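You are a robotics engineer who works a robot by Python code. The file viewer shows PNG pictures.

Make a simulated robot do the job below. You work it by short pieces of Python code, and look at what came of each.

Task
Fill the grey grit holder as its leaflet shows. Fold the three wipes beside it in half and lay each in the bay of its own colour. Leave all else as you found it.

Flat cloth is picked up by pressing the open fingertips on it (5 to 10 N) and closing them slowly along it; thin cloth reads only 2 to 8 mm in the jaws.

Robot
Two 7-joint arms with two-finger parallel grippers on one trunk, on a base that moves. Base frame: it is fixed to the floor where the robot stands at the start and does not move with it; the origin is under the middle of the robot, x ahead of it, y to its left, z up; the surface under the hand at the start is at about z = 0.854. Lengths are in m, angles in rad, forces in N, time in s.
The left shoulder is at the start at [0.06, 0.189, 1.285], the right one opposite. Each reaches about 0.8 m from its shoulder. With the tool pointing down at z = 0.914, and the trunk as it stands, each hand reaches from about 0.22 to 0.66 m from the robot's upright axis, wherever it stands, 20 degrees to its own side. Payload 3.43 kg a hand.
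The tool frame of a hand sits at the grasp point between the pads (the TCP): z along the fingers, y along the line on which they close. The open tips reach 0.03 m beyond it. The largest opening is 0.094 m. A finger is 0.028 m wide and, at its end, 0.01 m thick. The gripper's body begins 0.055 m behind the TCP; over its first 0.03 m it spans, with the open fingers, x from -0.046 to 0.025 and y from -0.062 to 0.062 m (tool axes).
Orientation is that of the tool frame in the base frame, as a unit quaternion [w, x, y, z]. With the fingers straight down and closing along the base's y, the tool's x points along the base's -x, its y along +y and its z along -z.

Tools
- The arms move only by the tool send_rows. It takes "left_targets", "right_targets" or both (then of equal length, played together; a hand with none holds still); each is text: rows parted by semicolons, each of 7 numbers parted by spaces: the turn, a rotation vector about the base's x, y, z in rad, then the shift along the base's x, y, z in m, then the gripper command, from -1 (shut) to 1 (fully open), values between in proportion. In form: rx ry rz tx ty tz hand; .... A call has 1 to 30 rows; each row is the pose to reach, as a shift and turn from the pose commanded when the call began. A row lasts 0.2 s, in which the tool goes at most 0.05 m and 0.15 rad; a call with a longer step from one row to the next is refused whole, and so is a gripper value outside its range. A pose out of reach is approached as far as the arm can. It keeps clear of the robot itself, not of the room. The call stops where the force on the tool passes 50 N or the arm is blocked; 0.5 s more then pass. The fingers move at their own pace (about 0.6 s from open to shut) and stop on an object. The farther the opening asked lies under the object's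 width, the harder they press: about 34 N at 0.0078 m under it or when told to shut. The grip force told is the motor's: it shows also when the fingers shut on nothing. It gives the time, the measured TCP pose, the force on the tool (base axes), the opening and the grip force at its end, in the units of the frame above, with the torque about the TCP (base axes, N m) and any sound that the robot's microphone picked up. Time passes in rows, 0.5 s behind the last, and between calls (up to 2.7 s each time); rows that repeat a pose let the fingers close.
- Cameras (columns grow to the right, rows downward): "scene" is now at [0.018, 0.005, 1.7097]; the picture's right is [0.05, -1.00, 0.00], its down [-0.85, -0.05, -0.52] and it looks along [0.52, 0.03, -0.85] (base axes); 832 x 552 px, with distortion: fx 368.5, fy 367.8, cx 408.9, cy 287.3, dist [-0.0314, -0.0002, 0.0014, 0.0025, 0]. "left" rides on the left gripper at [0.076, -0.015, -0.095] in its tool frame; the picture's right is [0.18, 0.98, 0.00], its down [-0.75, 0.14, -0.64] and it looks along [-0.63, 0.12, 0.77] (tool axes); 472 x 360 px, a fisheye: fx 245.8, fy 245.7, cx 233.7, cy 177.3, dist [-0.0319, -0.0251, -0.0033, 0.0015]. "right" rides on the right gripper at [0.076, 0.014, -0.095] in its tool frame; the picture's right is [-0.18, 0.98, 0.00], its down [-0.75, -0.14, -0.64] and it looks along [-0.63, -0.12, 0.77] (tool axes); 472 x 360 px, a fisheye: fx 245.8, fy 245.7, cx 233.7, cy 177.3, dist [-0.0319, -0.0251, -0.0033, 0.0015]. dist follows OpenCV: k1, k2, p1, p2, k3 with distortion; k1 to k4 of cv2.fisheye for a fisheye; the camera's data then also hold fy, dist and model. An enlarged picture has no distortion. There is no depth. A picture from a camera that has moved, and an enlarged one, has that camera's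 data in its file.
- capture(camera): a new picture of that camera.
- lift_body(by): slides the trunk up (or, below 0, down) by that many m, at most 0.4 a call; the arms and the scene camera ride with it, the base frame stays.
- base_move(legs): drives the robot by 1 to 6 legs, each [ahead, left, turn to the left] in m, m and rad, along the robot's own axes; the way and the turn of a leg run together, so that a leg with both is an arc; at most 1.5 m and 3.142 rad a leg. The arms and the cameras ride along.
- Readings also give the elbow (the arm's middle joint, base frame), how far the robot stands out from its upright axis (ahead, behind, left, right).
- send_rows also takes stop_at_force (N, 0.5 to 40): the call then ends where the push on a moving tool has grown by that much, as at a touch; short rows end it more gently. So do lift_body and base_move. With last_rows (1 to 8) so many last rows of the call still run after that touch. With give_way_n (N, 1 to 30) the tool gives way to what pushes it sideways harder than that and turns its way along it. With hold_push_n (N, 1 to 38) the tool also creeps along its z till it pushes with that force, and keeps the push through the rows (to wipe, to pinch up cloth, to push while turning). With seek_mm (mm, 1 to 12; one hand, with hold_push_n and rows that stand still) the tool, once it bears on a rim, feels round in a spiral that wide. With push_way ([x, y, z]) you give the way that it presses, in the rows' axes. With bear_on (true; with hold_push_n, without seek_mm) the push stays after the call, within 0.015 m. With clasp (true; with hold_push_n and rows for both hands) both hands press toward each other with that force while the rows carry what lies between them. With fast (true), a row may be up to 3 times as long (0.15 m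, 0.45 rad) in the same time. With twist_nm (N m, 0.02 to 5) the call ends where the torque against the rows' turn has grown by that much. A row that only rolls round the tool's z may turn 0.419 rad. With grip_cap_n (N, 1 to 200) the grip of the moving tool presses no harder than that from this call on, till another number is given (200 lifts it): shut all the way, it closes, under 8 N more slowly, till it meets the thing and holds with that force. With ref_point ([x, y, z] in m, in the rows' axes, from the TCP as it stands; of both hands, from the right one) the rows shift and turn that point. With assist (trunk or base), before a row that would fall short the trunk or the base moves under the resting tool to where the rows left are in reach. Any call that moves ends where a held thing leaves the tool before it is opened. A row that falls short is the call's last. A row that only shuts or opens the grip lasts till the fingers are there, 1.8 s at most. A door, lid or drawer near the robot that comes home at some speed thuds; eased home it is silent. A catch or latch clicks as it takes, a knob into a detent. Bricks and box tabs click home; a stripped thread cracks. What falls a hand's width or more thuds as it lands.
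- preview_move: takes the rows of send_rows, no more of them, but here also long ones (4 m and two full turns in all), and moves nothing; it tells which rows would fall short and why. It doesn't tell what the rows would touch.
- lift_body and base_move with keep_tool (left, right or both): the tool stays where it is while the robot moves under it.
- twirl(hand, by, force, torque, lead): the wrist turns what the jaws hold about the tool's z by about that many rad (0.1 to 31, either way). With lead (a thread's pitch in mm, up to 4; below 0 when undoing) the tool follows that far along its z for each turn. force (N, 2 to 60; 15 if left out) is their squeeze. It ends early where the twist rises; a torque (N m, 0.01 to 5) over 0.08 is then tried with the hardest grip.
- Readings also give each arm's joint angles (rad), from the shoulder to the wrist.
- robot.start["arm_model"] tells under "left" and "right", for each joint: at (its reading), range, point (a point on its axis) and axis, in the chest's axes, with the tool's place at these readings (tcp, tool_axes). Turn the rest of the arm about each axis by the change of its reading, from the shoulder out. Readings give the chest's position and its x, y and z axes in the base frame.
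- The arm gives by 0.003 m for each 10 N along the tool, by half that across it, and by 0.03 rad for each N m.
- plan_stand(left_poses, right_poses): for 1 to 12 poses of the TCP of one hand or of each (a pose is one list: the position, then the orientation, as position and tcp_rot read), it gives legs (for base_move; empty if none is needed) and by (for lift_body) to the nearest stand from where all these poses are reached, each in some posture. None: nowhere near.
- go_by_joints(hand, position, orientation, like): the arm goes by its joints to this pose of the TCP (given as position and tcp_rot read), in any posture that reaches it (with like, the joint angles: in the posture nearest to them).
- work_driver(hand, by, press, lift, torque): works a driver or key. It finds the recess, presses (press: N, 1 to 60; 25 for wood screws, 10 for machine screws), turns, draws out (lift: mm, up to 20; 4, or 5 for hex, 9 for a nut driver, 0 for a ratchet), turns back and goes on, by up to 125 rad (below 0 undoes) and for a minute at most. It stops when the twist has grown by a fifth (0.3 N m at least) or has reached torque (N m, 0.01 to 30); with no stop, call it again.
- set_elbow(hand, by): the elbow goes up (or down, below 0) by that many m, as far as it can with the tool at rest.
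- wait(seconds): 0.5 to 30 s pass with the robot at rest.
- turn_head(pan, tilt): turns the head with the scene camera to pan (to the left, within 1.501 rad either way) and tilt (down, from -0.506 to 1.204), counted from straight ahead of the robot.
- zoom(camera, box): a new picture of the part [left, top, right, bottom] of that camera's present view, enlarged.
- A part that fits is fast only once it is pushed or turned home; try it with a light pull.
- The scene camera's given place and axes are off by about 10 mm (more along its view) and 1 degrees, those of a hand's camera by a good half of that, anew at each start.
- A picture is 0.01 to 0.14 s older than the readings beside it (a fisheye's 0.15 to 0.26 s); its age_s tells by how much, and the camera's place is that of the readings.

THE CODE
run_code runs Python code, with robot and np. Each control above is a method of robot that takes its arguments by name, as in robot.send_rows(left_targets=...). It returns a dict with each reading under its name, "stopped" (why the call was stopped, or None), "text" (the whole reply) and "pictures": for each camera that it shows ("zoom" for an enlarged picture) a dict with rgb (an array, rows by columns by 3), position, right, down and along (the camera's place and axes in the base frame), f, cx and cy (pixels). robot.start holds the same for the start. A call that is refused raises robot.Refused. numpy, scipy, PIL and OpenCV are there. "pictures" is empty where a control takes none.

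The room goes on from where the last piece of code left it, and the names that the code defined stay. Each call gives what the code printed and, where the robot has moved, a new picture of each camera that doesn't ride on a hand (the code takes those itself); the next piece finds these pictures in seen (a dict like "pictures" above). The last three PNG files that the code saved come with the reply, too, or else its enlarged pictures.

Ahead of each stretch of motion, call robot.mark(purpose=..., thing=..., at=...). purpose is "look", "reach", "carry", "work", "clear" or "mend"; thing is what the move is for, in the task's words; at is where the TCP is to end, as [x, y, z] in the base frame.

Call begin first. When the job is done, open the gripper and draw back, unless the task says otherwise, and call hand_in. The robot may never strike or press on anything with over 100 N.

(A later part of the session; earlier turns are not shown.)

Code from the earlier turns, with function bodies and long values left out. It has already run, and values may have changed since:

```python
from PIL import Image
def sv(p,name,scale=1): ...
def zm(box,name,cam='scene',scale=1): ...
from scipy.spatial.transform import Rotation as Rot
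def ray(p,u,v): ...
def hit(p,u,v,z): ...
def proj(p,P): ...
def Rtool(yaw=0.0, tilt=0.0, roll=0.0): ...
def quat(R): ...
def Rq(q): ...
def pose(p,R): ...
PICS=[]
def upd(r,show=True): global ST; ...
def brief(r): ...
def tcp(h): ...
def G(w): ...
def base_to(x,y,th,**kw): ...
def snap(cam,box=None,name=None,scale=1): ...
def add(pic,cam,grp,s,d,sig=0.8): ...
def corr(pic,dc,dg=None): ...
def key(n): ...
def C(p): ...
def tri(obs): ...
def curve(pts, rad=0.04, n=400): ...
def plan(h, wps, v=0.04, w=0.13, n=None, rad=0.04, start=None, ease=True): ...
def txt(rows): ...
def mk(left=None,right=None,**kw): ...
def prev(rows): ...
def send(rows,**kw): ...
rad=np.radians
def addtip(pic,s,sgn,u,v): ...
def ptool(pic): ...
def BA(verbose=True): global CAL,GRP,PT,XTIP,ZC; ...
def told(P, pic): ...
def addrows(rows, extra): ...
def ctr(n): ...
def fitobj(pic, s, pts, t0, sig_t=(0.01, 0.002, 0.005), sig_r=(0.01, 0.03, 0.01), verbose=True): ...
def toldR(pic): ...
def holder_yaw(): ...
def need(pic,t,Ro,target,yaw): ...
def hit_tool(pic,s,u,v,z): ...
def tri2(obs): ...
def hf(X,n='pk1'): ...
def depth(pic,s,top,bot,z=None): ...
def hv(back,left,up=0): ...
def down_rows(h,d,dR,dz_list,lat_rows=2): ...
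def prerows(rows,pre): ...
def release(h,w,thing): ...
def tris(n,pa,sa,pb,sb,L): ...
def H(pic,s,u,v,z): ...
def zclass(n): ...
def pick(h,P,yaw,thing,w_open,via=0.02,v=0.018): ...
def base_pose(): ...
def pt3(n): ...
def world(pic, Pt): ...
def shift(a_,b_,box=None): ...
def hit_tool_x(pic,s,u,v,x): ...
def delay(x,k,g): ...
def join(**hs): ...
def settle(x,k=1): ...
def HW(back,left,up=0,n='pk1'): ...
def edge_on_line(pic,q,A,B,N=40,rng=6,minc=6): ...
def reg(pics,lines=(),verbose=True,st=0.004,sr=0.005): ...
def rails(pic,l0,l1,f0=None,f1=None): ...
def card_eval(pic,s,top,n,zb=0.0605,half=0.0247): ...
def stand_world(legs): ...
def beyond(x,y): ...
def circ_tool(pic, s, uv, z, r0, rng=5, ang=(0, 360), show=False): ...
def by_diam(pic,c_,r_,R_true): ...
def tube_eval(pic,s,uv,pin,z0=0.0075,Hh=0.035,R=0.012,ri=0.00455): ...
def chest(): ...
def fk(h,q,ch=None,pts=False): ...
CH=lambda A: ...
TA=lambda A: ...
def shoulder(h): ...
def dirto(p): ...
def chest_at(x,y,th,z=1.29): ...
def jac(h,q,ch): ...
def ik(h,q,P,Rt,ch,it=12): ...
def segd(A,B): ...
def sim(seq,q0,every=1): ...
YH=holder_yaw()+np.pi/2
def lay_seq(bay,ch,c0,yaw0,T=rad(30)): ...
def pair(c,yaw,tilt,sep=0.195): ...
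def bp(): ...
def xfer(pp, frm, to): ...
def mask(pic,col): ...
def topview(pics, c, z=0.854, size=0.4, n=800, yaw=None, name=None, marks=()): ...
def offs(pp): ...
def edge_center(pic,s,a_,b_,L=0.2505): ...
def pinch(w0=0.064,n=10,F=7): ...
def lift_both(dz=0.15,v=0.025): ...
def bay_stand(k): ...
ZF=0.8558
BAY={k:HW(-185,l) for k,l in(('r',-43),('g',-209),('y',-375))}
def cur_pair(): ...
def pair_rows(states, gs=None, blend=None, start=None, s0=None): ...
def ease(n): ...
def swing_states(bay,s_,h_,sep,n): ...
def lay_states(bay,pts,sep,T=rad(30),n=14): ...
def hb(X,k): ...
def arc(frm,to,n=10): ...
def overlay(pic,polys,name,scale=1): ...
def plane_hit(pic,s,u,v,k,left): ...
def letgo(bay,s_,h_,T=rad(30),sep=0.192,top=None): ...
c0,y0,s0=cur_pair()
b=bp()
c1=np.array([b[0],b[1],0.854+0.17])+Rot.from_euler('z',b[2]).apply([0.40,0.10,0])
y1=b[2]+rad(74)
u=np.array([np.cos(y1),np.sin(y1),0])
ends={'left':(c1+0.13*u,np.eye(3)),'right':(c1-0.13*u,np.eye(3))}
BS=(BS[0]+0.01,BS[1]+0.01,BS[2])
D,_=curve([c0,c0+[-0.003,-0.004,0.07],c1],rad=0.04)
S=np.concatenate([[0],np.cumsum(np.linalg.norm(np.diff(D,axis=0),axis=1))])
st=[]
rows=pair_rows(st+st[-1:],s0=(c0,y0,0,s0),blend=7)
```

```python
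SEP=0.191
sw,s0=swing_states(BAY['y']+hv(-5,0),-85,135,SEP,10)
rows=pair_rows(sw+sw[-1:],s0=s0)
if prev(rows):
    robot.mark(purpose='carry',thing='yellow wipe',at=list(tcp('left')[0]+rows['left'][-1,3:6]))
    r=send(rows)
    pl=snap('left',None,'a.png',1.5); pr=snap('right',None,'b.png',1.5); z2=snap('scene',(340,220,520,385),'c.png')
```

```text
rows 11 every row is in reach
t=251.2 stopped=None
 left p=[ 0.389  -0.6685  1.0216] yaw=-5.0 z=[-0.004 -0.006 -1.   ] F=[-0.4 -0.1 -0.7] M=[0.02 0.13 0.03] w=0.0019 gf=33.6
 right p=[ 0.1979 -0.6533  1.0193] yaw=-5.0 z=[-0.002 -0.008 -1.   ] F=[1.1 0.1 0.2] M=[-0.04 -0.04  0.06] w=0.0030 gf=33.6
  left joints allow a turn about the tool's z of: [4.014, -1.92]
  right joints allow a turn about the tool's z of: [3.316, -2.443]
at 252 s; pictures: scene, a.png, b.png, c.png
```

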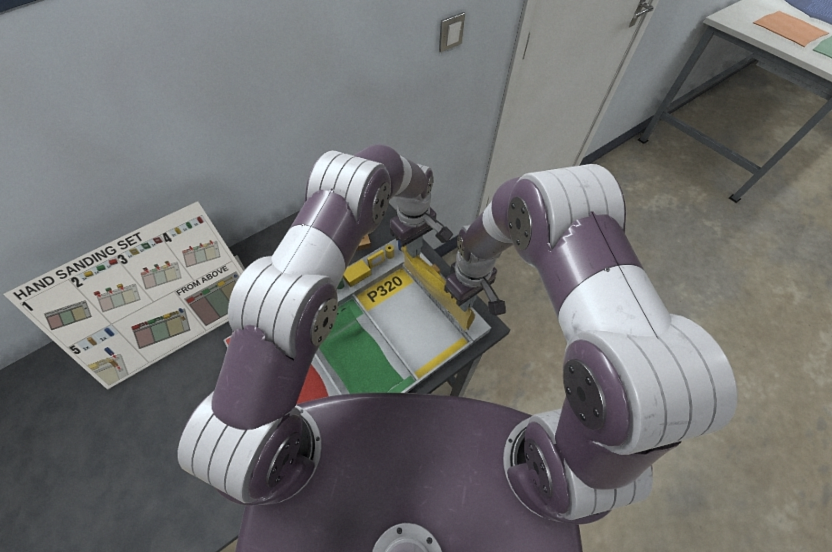

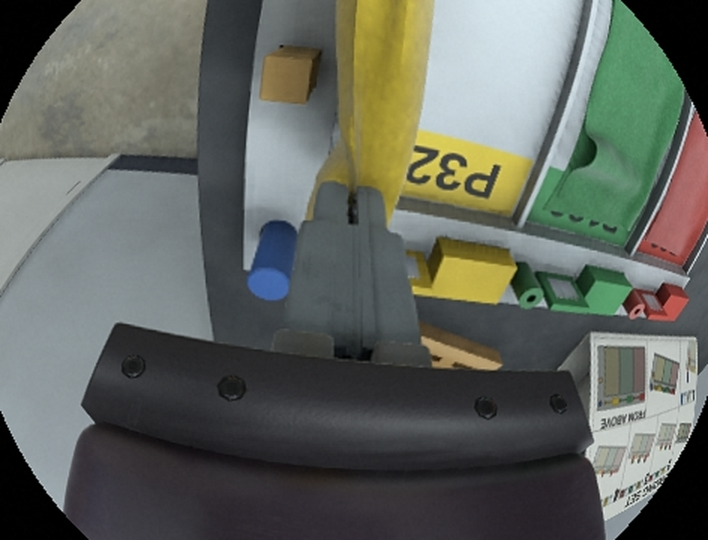

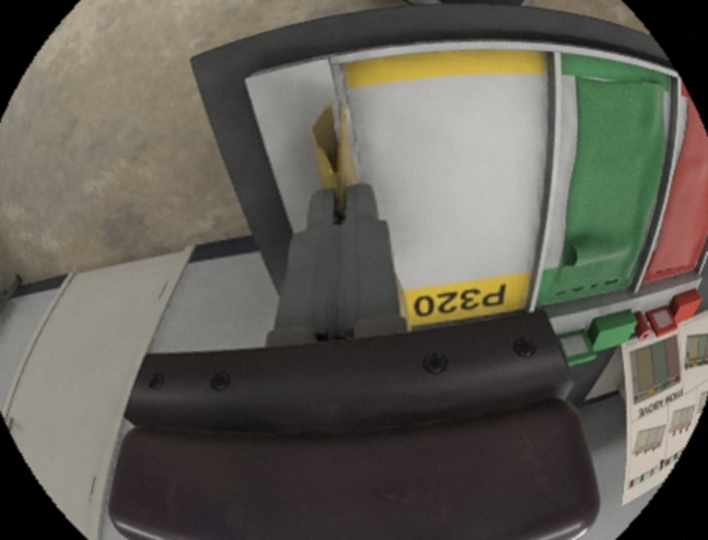

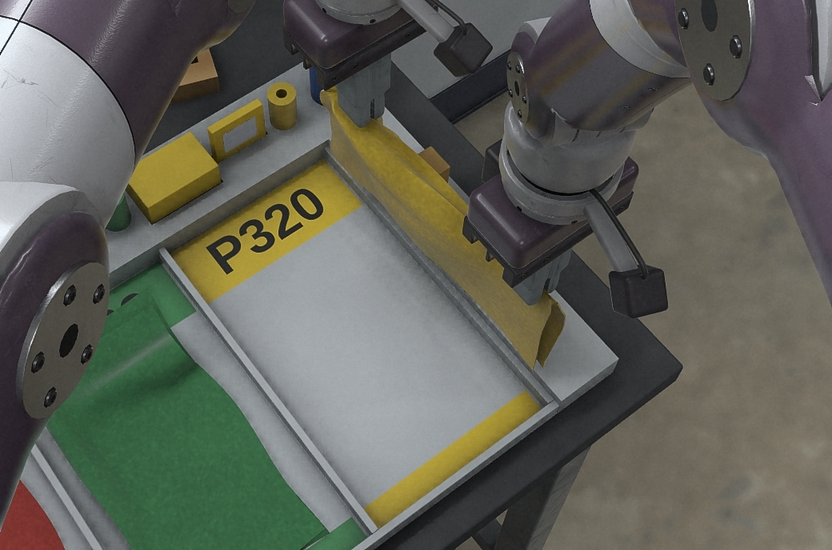

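```python
c0,y0,s0=cur_pair(); print(hb(c0,'y'),s0)
for nm,(u,v) in dict(front_bottom=(535,367),front_bottom2=(544,365),back_bottom=(331,150),back_top=(325,93)).items():
    print(nm,[hb(plane_hit(z2,1,u,v,'y',l),'y') for l in(-95,-85,-75)])
print('bay corners scene',[hb(H(z2,1,u,v,ZF+0.015),'y') for u,v in [(163,250),(325,149),(373,532),(549,403)]])
print('bay corners right',[hb(H(pr,1.5,u,v,ZF+0.015),'y') for u,v in [(338,62),(553,52)]])
print([hb(H(pr,1.5,u,v,ZF+h_),'y') for u,v in[(331,102),(345,102)] for h_ in(0.03,0.04)])
X,e=tri2([(z2,1,535,367),(pr,1.5,345,102)]); print(hb(X,'y'),e)
X,e=tri2([(z2,1,544,365),(pr,1.5,331,102)]); print(hb(X,'y'),e)
z4=snap('right',(190,40,260,140),'a.png',1.5); z1=snap('left',(350,60,460,170),'b.png',1.5)
```

```text
[ -4. -83. 135.] 0.1916414710834837
front_bottom [array([-113.,  -95.,    8.]), array([-119.,  -85.,   34.]), array([-126.,  -75.,   59.])]
front_bottom2 [array([-120.,  -95.,   25.]), array([-126.,  -85.,   50.]), array([-133.,  -75.,   75.])]
back_bottom [array([154., -95., -13.]), array([140., -85.,  13.]), array([125., -75.,  40.])]
back_top [array([160., -95.,  64.]), array([146., -85.,  88.]), array([131., -75., 112.])]
bay corners scene [array([142.,  81.,  15.]), array([143., -81.,  15.]), array([-142.,   83.,   15.]), array([-143.,  -81.,   15.])]
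bay corners right [array([-149.,  -82.,   15.]), array([-147.,   76.,   15.])]
[array([-124.,  -91.,   30.]), array([-127.,  -90.,   40.]), array([-123.,  -82.,   30.]), array([-125.,  -81.,   40.])]
[-124.  -81.   43.] 0.0019590596467213037
[-124.  -90.   36.] 0.0014803932452171736
at 252 s; pictures: a.png, b.png
```

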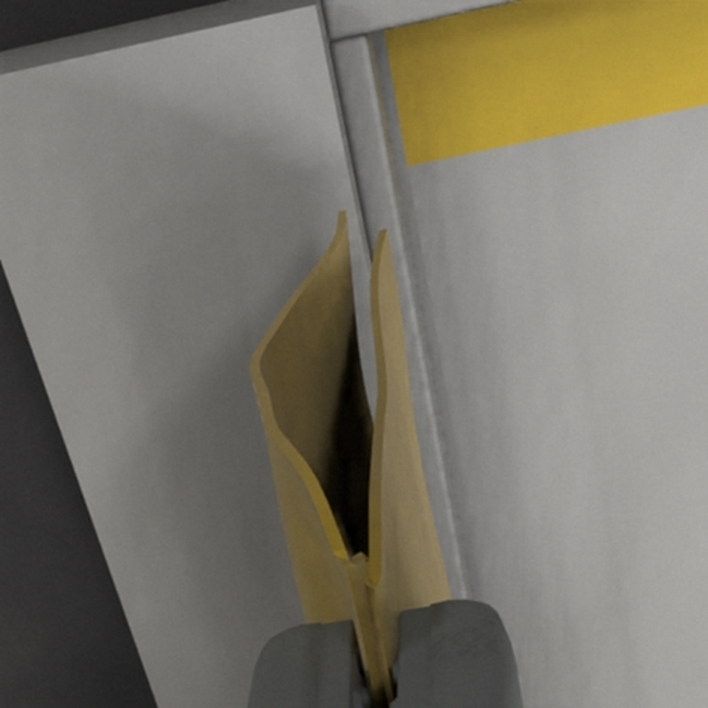

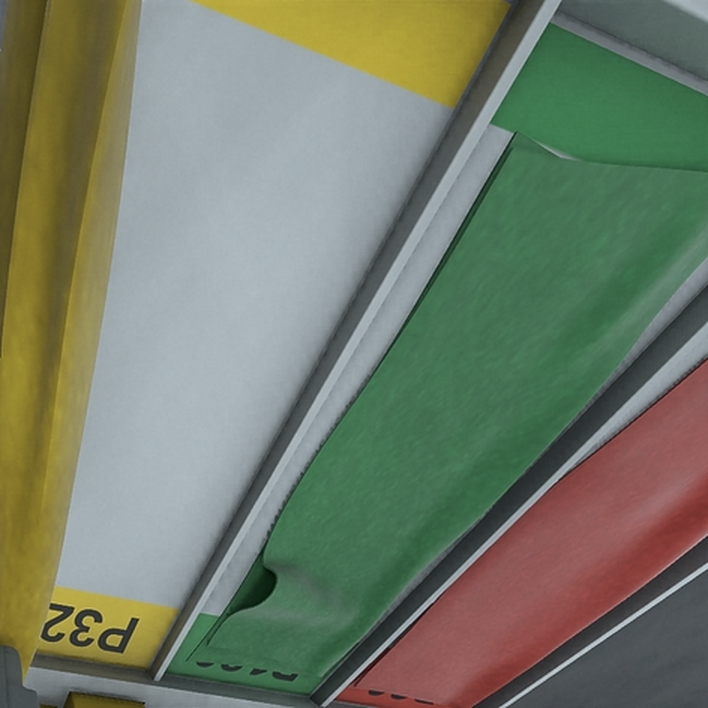

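```python
bay=BAY['y']+hv(-5,0)
LP=[(-85,135),(-81,107),(-40,90),(0,62),(30,32),(44,14)]
ly=lay_states(bay,LP,SEP,n=14)
rows=pair_rows(ly+ly[-1:],s0=(bay+hv(0,-85,135),YH,0,SEP),blend=3)
print([ (tuple(hb(s[0],'y')[1:].astype(int)),int(np.degrees(s[2]))) for s in ly])
if prev(rows):
    robot.mark(purpose='carry',thing='yellow wipe',at=list(tcp('left')[0]+rows['left'][-1,3:6]))
    r=send(rows)
    pl=snap('left',None,'a.png',1.5); pr=snap('right',None,'b.png',1.5); z2=snap('scene',(300,230,500,400),'c.png')
```

```text
[((np.int64(-84), np.int64(127)), 0), ((np.int64(-82), np.int64(117)), 0), ((np.int64(-76), np.int64(107)), 0), ((np.int64(-64), np.int64(100)), 3), ((np.int64(-50), np.int64(94)), 6), ((np.int64(-36), np.int64(87)), 9), ((np.int64(-22), np.int64(77)), 12), ((np.int64(-9), np.int64(68)), 15), ((np.int64(4), np.int64(58)), 18), ((np.int64(15), np.int64(47)), 21), ((np.int64(24), np.int64(37)), 24), ((np.int64(33), np.int64(28)), 26), ((np.int64(39), np.int64(20)), 28), ((np.int64(44), np.int64(14)), 29)]
rows 15 every row is in reach
t=255.7 stopped=None
 left p=[ 0.4004 -0.528   0.8954] yaw=-4.7 z=[-0.044 -0.495 -0.868] F=[-0.3 -1.1 -0.2] M=[ 0.13  0.01 -0.01] w=0.0019 gf=34.1
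 right p=[ 0.2108 -0.5109  0.8932] yaw=-4.7 z=[-0.044 -0.49  -0.871] F=[0.2 0.  0.2] M=[ 0.05 -0.02 -0.02] w=0.0030 gf=34.0
  left joints allow a turn about the tool's z of: [2.269, -4.538]
  right joints allow a turn about the tool's z of: [1.92, -4.538]
at 256 s; pictures: scene, a.png, b.png, c.png
```

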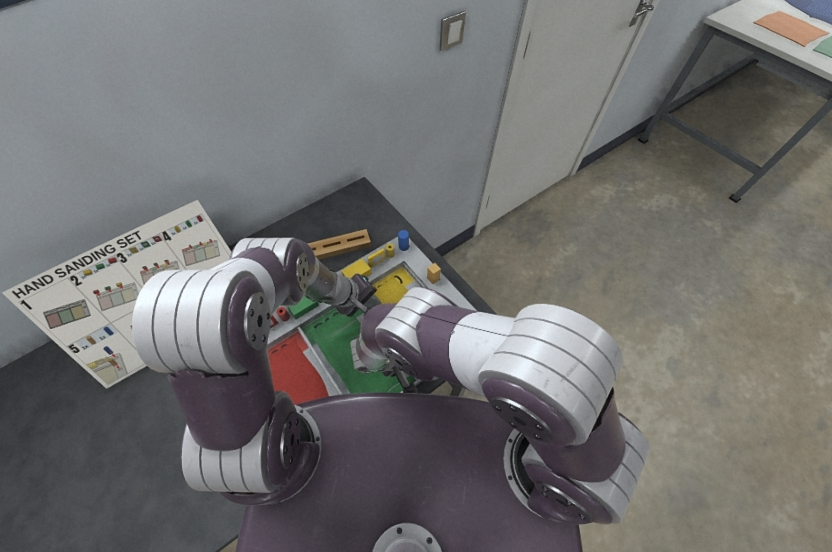

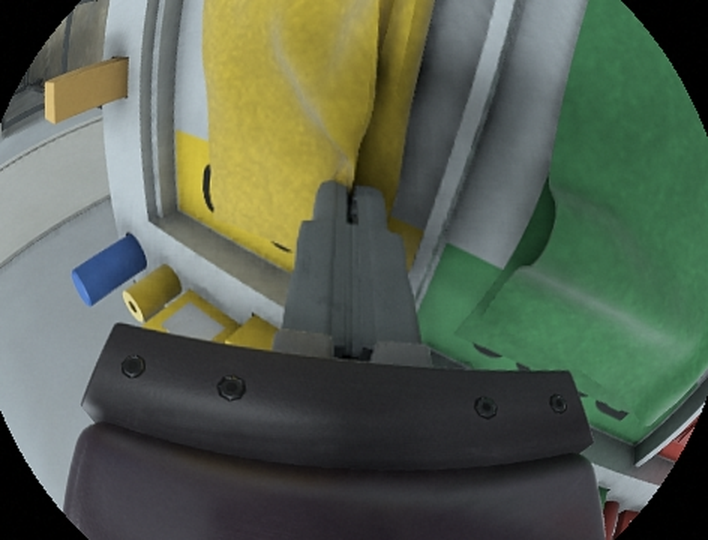

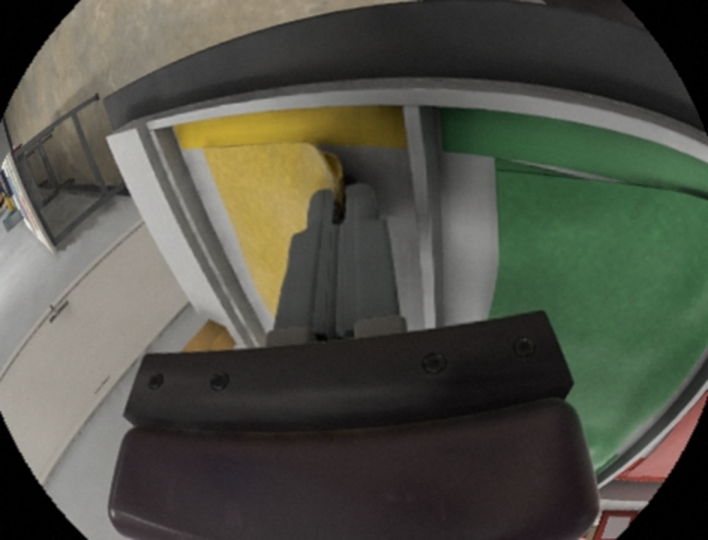

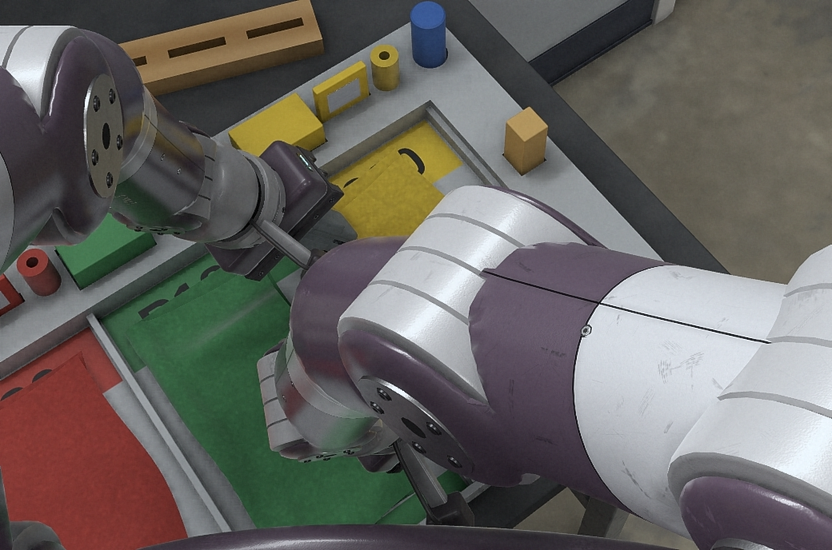

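```python
z1=snap('left',(100,0,300,190),'a.png',1.8); z4=snap('right',(110,70,260,200),'c.png',1.5); z3=snap('scene',(365,255,415,295),'b.png')
print('left',[hb(H(pl,1.5,u,v,ZF+0.002),'y') for u,v in [(214,220),(208,137),(203,60),(205,5),(290,250),(430,10),(415,100)]])
print('wall',[hb(H(pl,1.5,u,v,ZF),'y') for u,v in [(178,210),(175,100),(180,10)]],[hb(H(pl,1.5,u,v,ZF+0.015),'y') for u,v in [(421,265),(461,130),(497,10)]])
print('right',[hb(H(pr,1.5,u,v,ZF+0.002),'y') for u,v in [(203,149),(238,250),(270,320)]],[hb(H(pr,1.5,u,v,ZF+0.015),'y') for u,v in [(407,107),(155,128)]])
```

```text
left [array([142., -48.,   2.]), array([ 89., -53.,   2.]), array([ 46., -60.,   2.]), array([ 14., -64.,   2.]), array([134.,  11.,   2.]), array([ 7., 53.,  2.]), array([42., 55.,  2.])]
wall [array([153., -89.,   0.]), array([ 73., -88.,   0.]), array([ 15., -90.,   0.])] [array([97., 79., 15.]), array([43., 76., 15.]), array([ 1., 77., 15.])]
right [array([-126.,  -52.,    2.]), array([-49., -59.,   2.]), array([ 24., -60.,   2.])] [array([-148.,   80.,   15.]), array([-149.,  -74.,   15.])]
at 256 s; pictures: a.png, c.png, b.png
```

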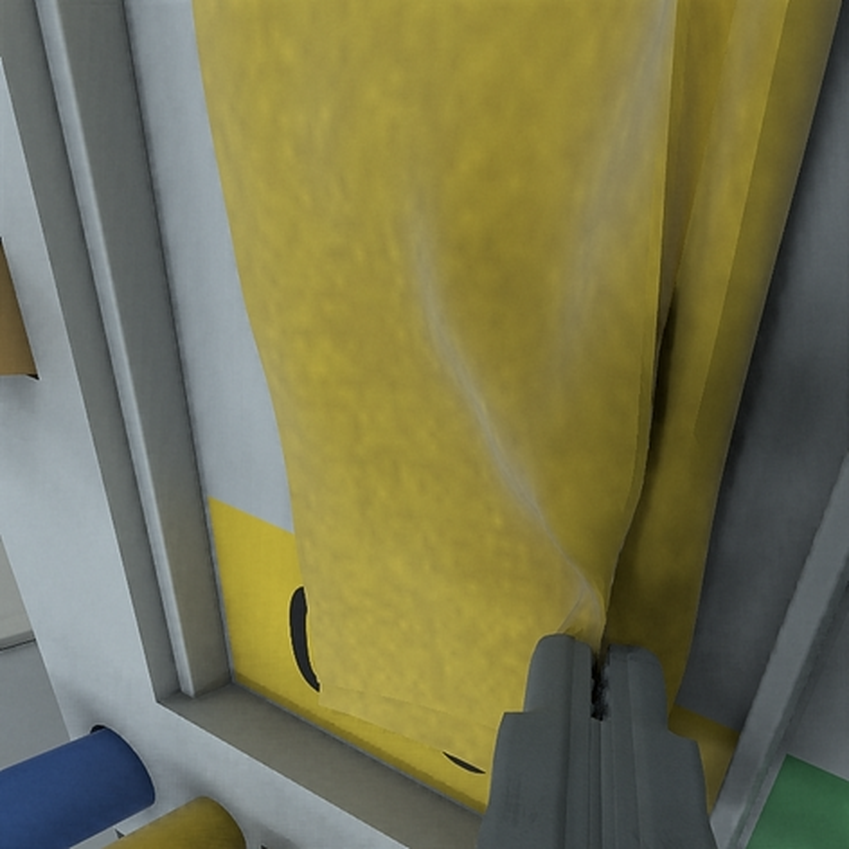

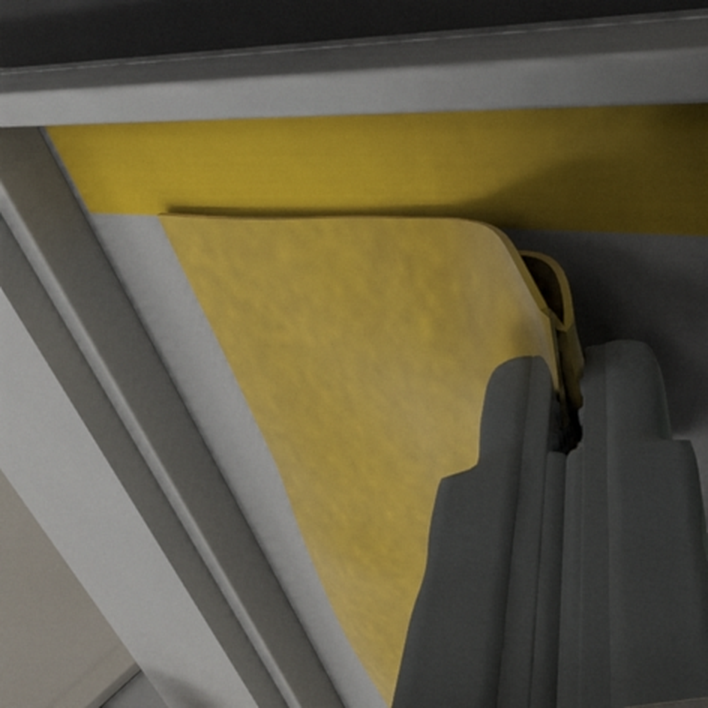

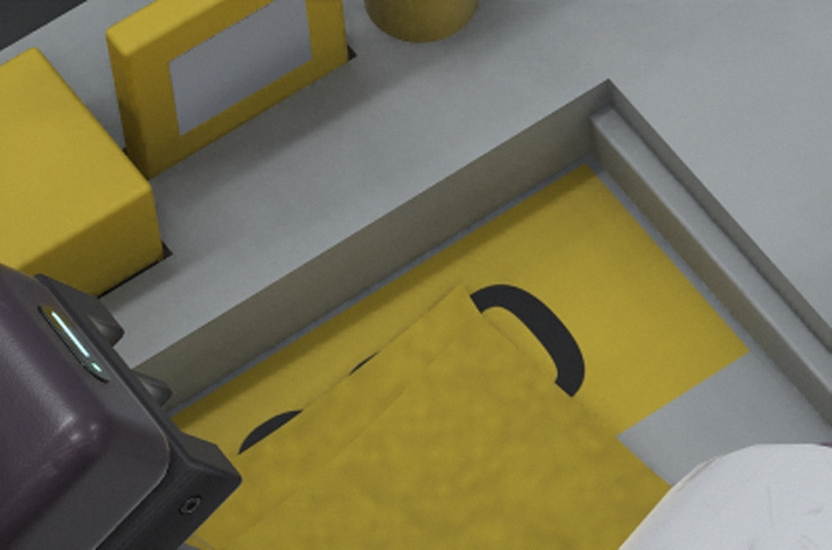

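```python
rows=letgo(bay,44,14,sep=SEP)
rows={h:settle(x) for h,x in rows.items()}
if prev(rows):
    robot.mark(purpose='clear',thing='yellow wipe',at=list(tcp('left')[0]+rows['left'][-1,3:6]))
    r=send(rows)
    pl=snap('left',None,'a.png',1.5); pr=snap('right',None,'b.png',1.5); z2=snap('scene',(300,230,500,400),'c.png')
```

```text
rows 10 every row is in reach
t=258.4 stopped=None
 left p=[ 0.4028 -0.4972  1.0324] yaw=-4.6 z=[-0.002  0.004 -1.   ] F=[-0.1  0.4 -0.5] M=[-0.05 -0.01 -0.01] w=0.0600 gf=0.2
 right p=[ 0.2131 -0.4795  1.0292] yaw=-4.7 z=[-0.002  0.004 -1.   ] F=[-0.2  0.   0.2] M=[-0.01 -0.04  0.  ] w=0.0597 gf=0.1
  left joints allow a turn about the tool's z of: [3.665, -2.094]
  right joints allow a turn about the tool's z of: [2.793, -2.967]
at 258 s; pictures: scene, a.png, b.png, c.png
```

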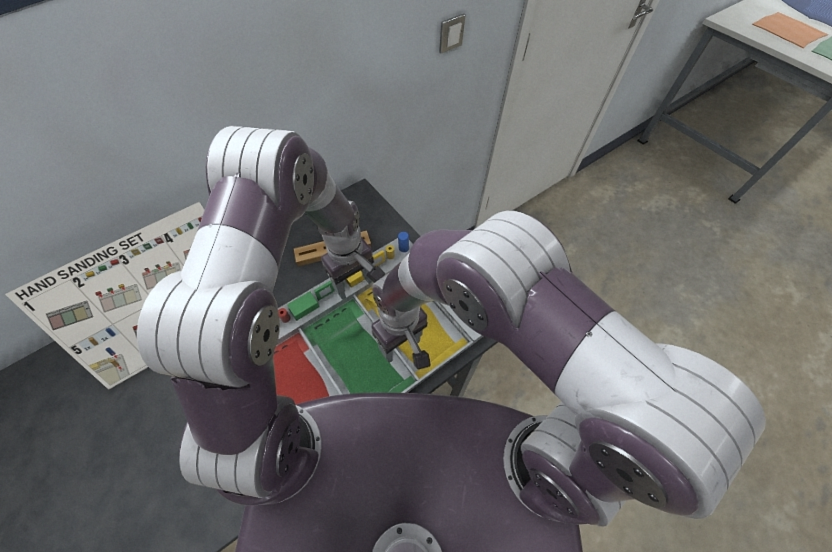

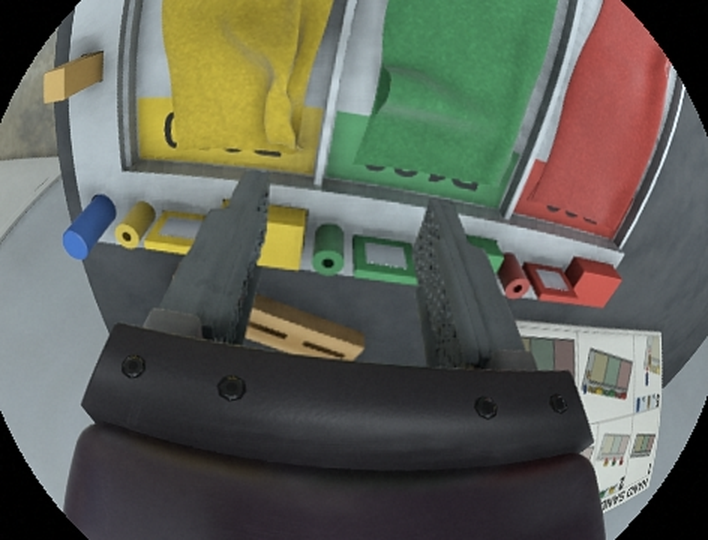

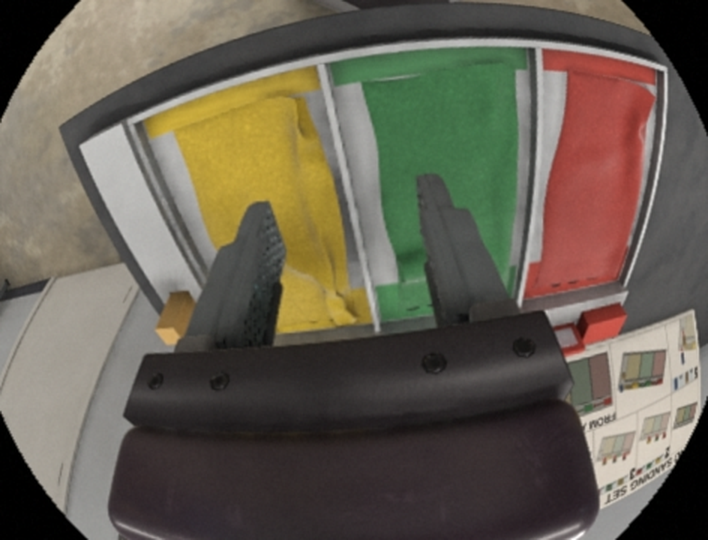

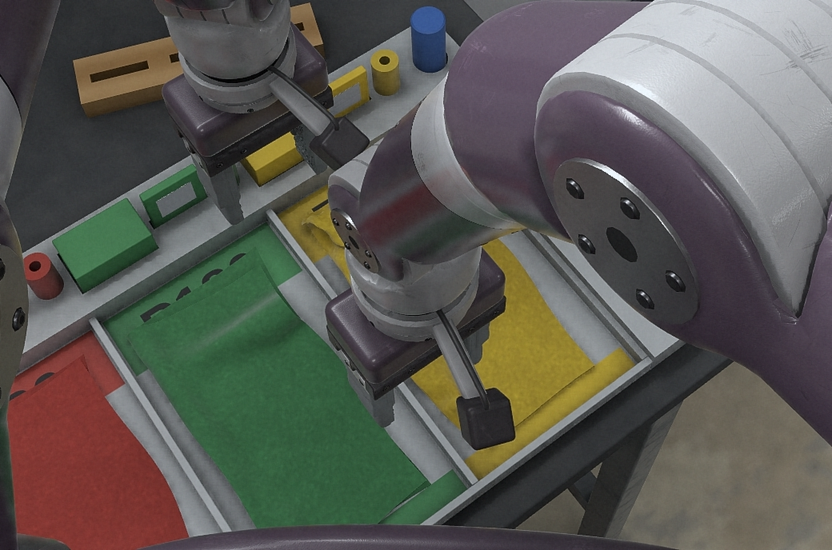

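```python
z1=snap('left',(95,0,235,120),'a.png',1.9); z4=snap('right',(100,40,260,230),'b.png',1.9); z3=snap('scene',(362,272,402,308),'c.png')
print('left',[hb(H(pl,1.5,u,v,ZF+0.002),'y') for u,v in [(176,148),(296,152),(170,80),(162,10),(333,5),(312,60),(303,110)]])
print('right',[hb(H(pr,1.5,u,v,ZF+0.002),'y') for u,v in [(175,131),(300,97),(330,190),(348,260),(357,322)]])
```

```text
left [array([135., -47.,   2.]), array([128.,  55.,   2.]), array([ 75., -53.,   2.]), array([ 13., -67.,   2.]), array([ 8., 64.,  2.]), array([53., 57.,  2.]), array([93., 56.,  2.])]
right [array([-125.,  -51.,    2.]), array([-124.,   59.,    2.]), array([-39.,  65.,   2.]), array([38., 65.,  2.]), array([129.,  59.,   2.])]
at 258 s; pictures: a.png, b.png, c.png
```

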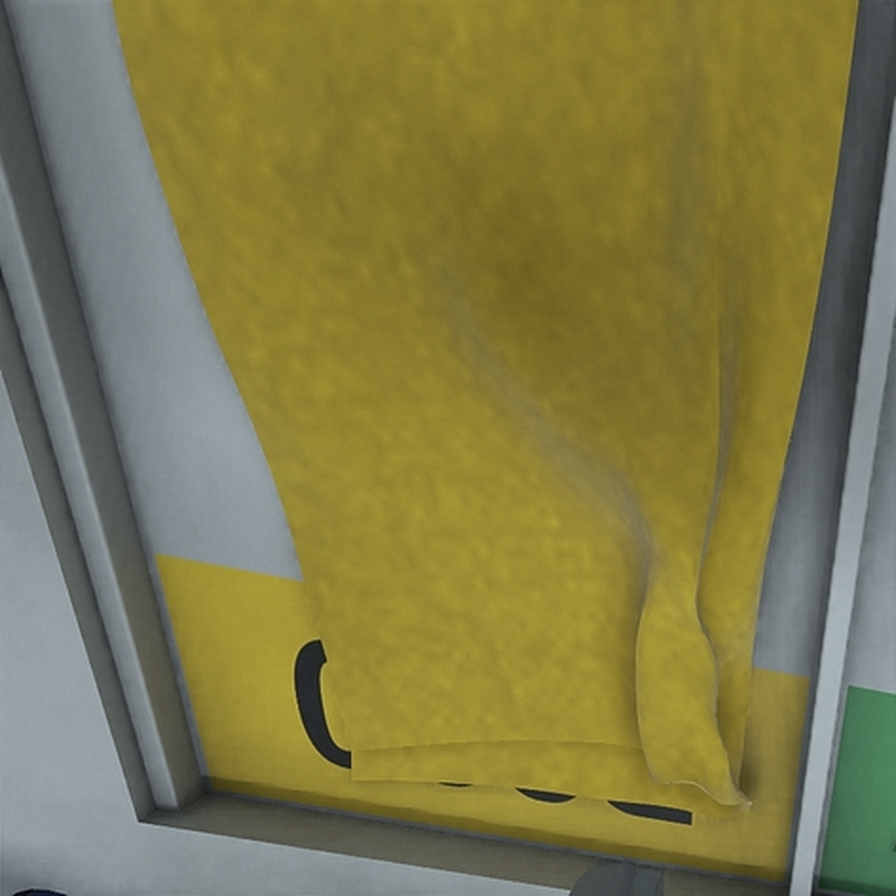

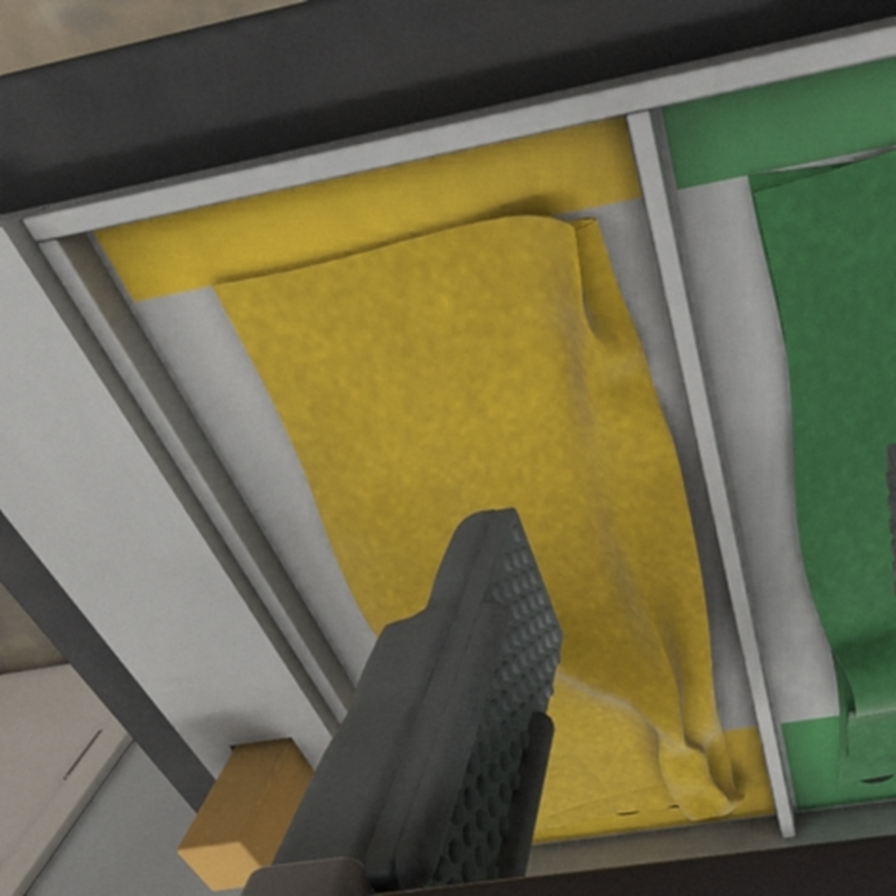

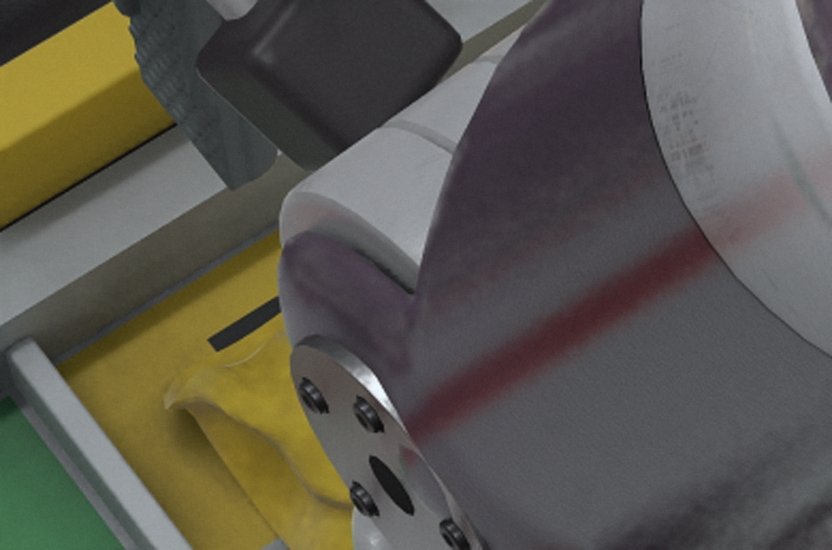

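```python
S=1.9
def tri_rel(a_,b_,pa,pb,sa,sb,off):
    qa,qb=C(pa),C(pb); ra=ray(qa,(a_[0]+.5)/sa-.5,(a_[1]+.5)/sa-.5); rb=ray(qb,(b_[0]+.5)/sb-.5,(b_[1]+.5)/sb-.5)
    A=np.zeros((3,3)); bb=np.zeros(3)
    for o,r_ in((qa['position'],ra),(qb['position']+off,rb)):
        M=np.eye(3)-np.outer(r_,r_); A+=M; bb+=M@o
    return np.linalg.solve(A,bb)
fa=H(z1,S,808,678,ZF); fb=H(z4,S,752,729,ZF); off=fa-fb; print('off',off.round(4))
for nm,a_,b_ in [('label corner',(808,678),(752,729)),('crease end',(655,780),(690,818)),('fold corner',(748,802),(742,800)),('neck r',(652,570),(660,735)),('neck l',(698,605),(690,745))]:
    print(nm,hb(tri_rel(a_,b_,z1,z4,S,S,off),'y'))
za=snap('left',(225,20,300,110),'a.png',1.6); zb=snap('right',(245,150,300,215),'b.png',1.6); zc=snap('right',(340,30,460,210),'c.png',1.9)
```

```text
off [ 0.0091 -0.0035  0.    ]
label corner [90. 71. -0.]
crease end [114.  38.  23.]
fold corner [121.  60.  11.]
neck r [69. 35. 19.]
neck l [73. 47. 22.]
at 258 s; pictures: a.png, b.png, c.png
```

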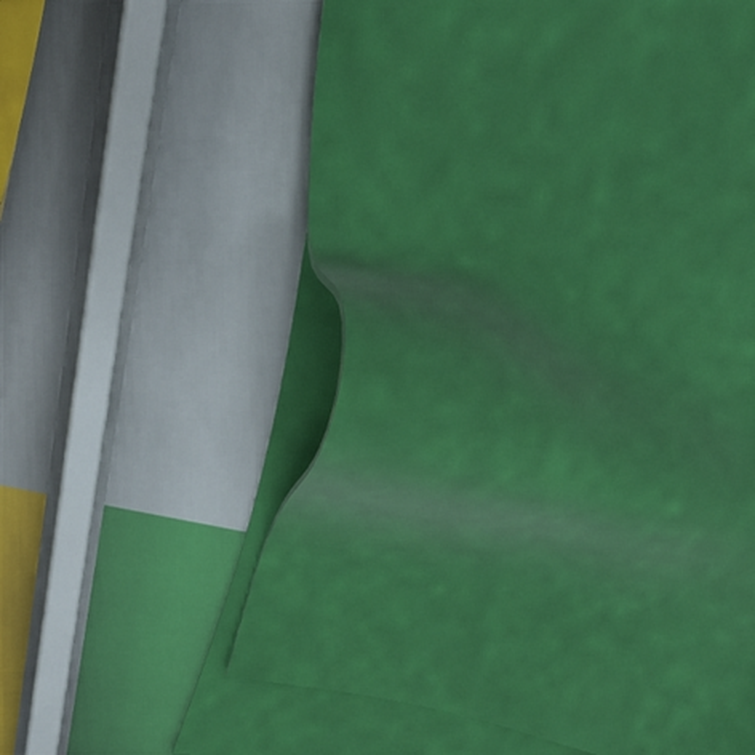

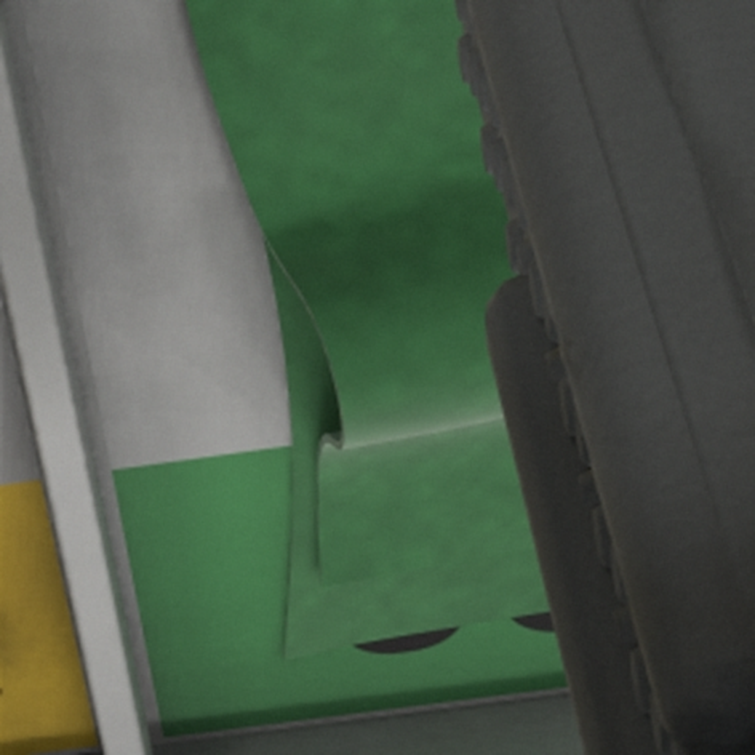

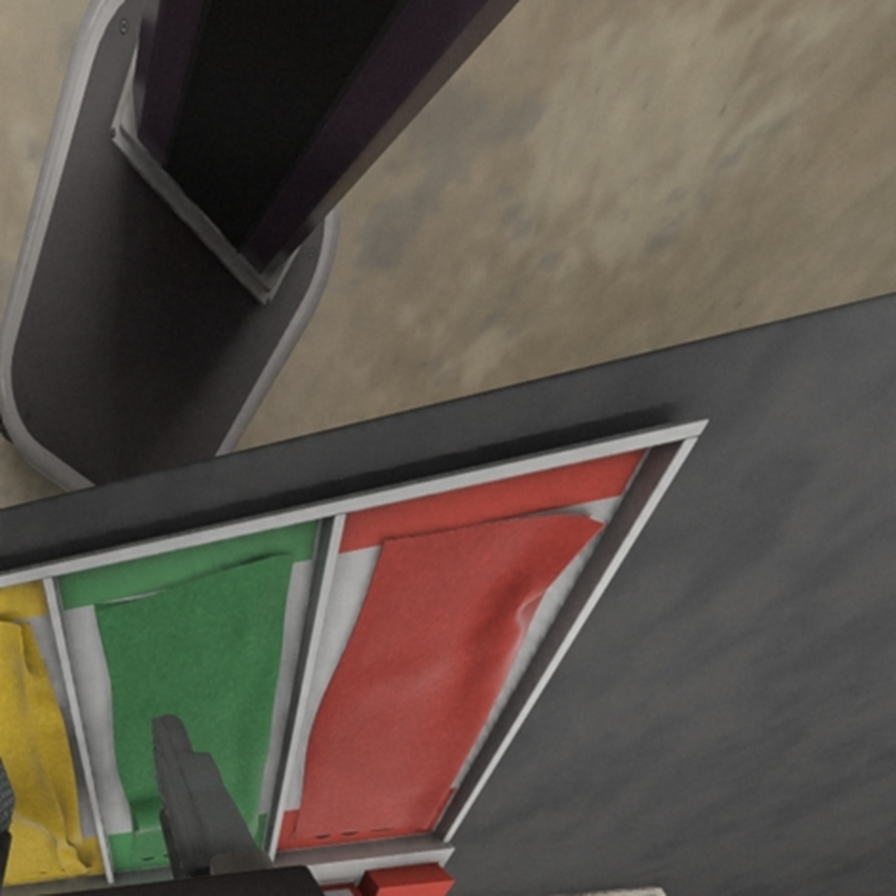

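```python
pl0,_=tcp('left'); pr0,_=tcp('right'); b=bp(); f=np.array([np.cos(b[2]),np.sin(b[2]),0]); l=np.array([-f[1],f[0],0])
rows=mk(left=[(pl0+[0,0,0.08]-0.05*f+0.03*l,None,1.0)],right=[(pr0+[0,0,0.08]-0.03*l,None,1.0)],v=0.028)
if prev(rows):
    robot.mark(purpose='clear',thing='grit holder',at=list(pl0+rows['left'][-1,3:6]))
    r=send(rows)
    pl=snap('left',None,'a.png',1.8); pr=snap('right',None,'b.png',1.8)
    print([(p['id'],p['cam'],p['st']['clock'],np.asarray(p['rgb']).shape) for p in PICS[:16]])
```

```text
rows 5 every row is in reach
t=260.0 stopped=None
 left p=[ 0.3879 -0.4412  1.1116] yaw=-4.7 z=[ 0.  0. -1.] F=[-0.2 -0.4 -0.4] M=[ 0.05 -0.03 -0.01] w=0.0939 gf=0.0
 right p=[ 0.1927 -0.5025  1.1093] yaw=-4.7 z=[ 0.     0.002 -1.   ] F=[ 0.  -0.1  0.3] M=[ 0.   -0.01  0.  ] w=0.0935 gf=0.1
  left joints allow a turn about the tool's z of: [3.665, -2.269]
  right joints allow a turn about the tool's z of: [2.967, -2.967]
[(0, 'scene', 0.0, (552, 832, 3)), (1, 'scene', 0.0, (550, 832, 3)), (2, 'right', 0.0, (360, 472, 3)), (3, 'left', 0.0, (360, 472, 3)), (4, 'scene', 2.1, (552, 832, 3)), (5, 'scene', 2.1, (550, 832, 3)), (6, 'scene', 2.1, (550, 832, 3)), (7, 'scene', 2.1, (550, 832, 3)), (8, 'scene', 2.1, (550, 832, 3)), (9, 'right', 2.1, (360, 472, 3)), (10, 'left', 2.1, (360, 472, 3)), (11, 'right', 2.1, (472, 472, 3)), (12, 'right', 2.1, (472, 472, 3)), (13, 'right', 2.1, (472, 472, 3)), (14, 'right', 2.1, (472, 472, 3)), (15, 'left', 2.1, (472, 472, 3))]
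at 260 s; pictures: scene, a.png, b.png
```

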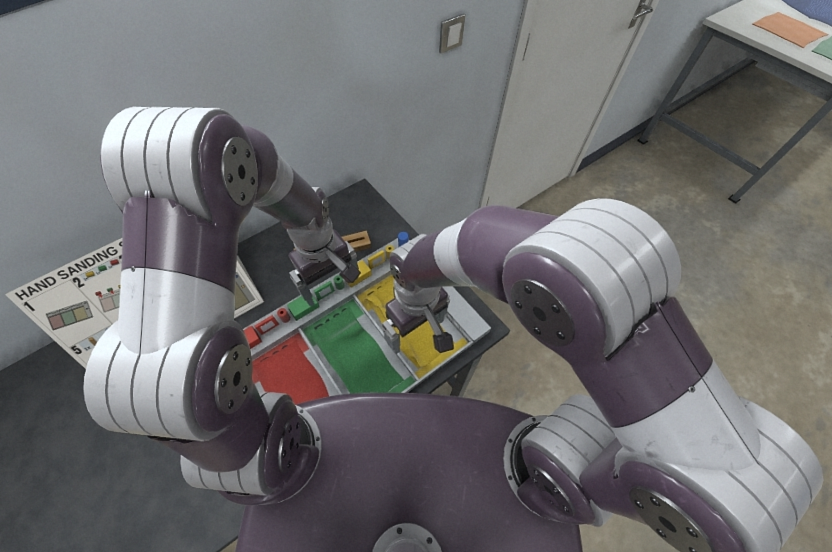

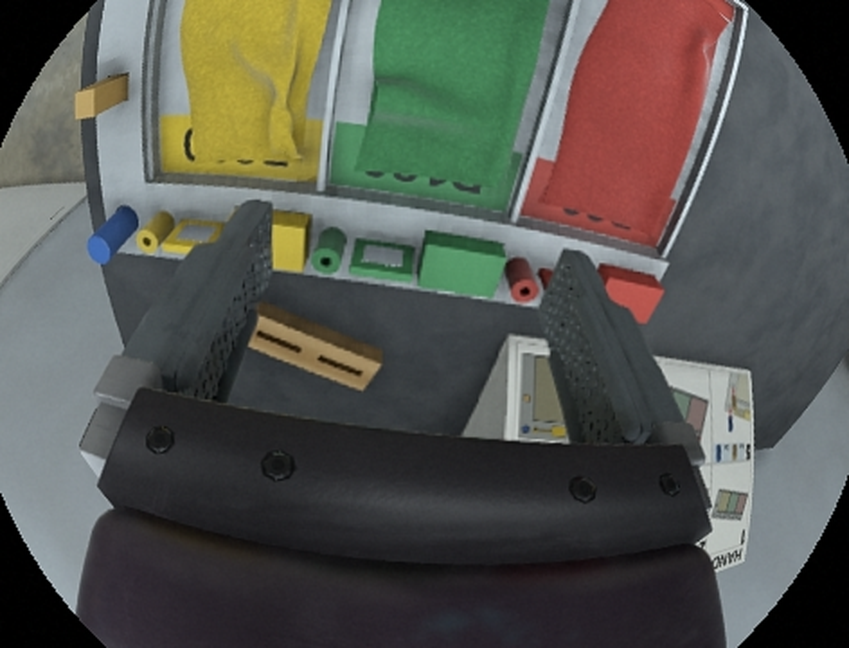

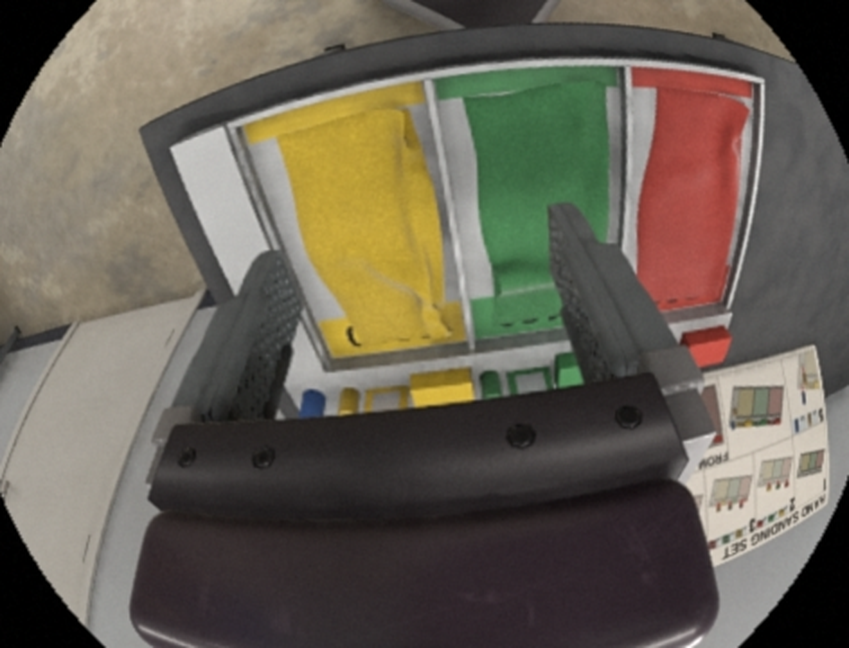

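```python
ims=[np.asarray(PICS[i]['rgb']).astype(np.uint8)[:550] for i in (5,6,7,8)]
Image.fromarray(np.vstack([np.hstack(ims[:2]),np.hstack(ims[2:])])).save('a.png')
z=snap('scene',(235,220,510,402),'b.png')
```

```text
at 260 s; pictures: a.png, b.png
```

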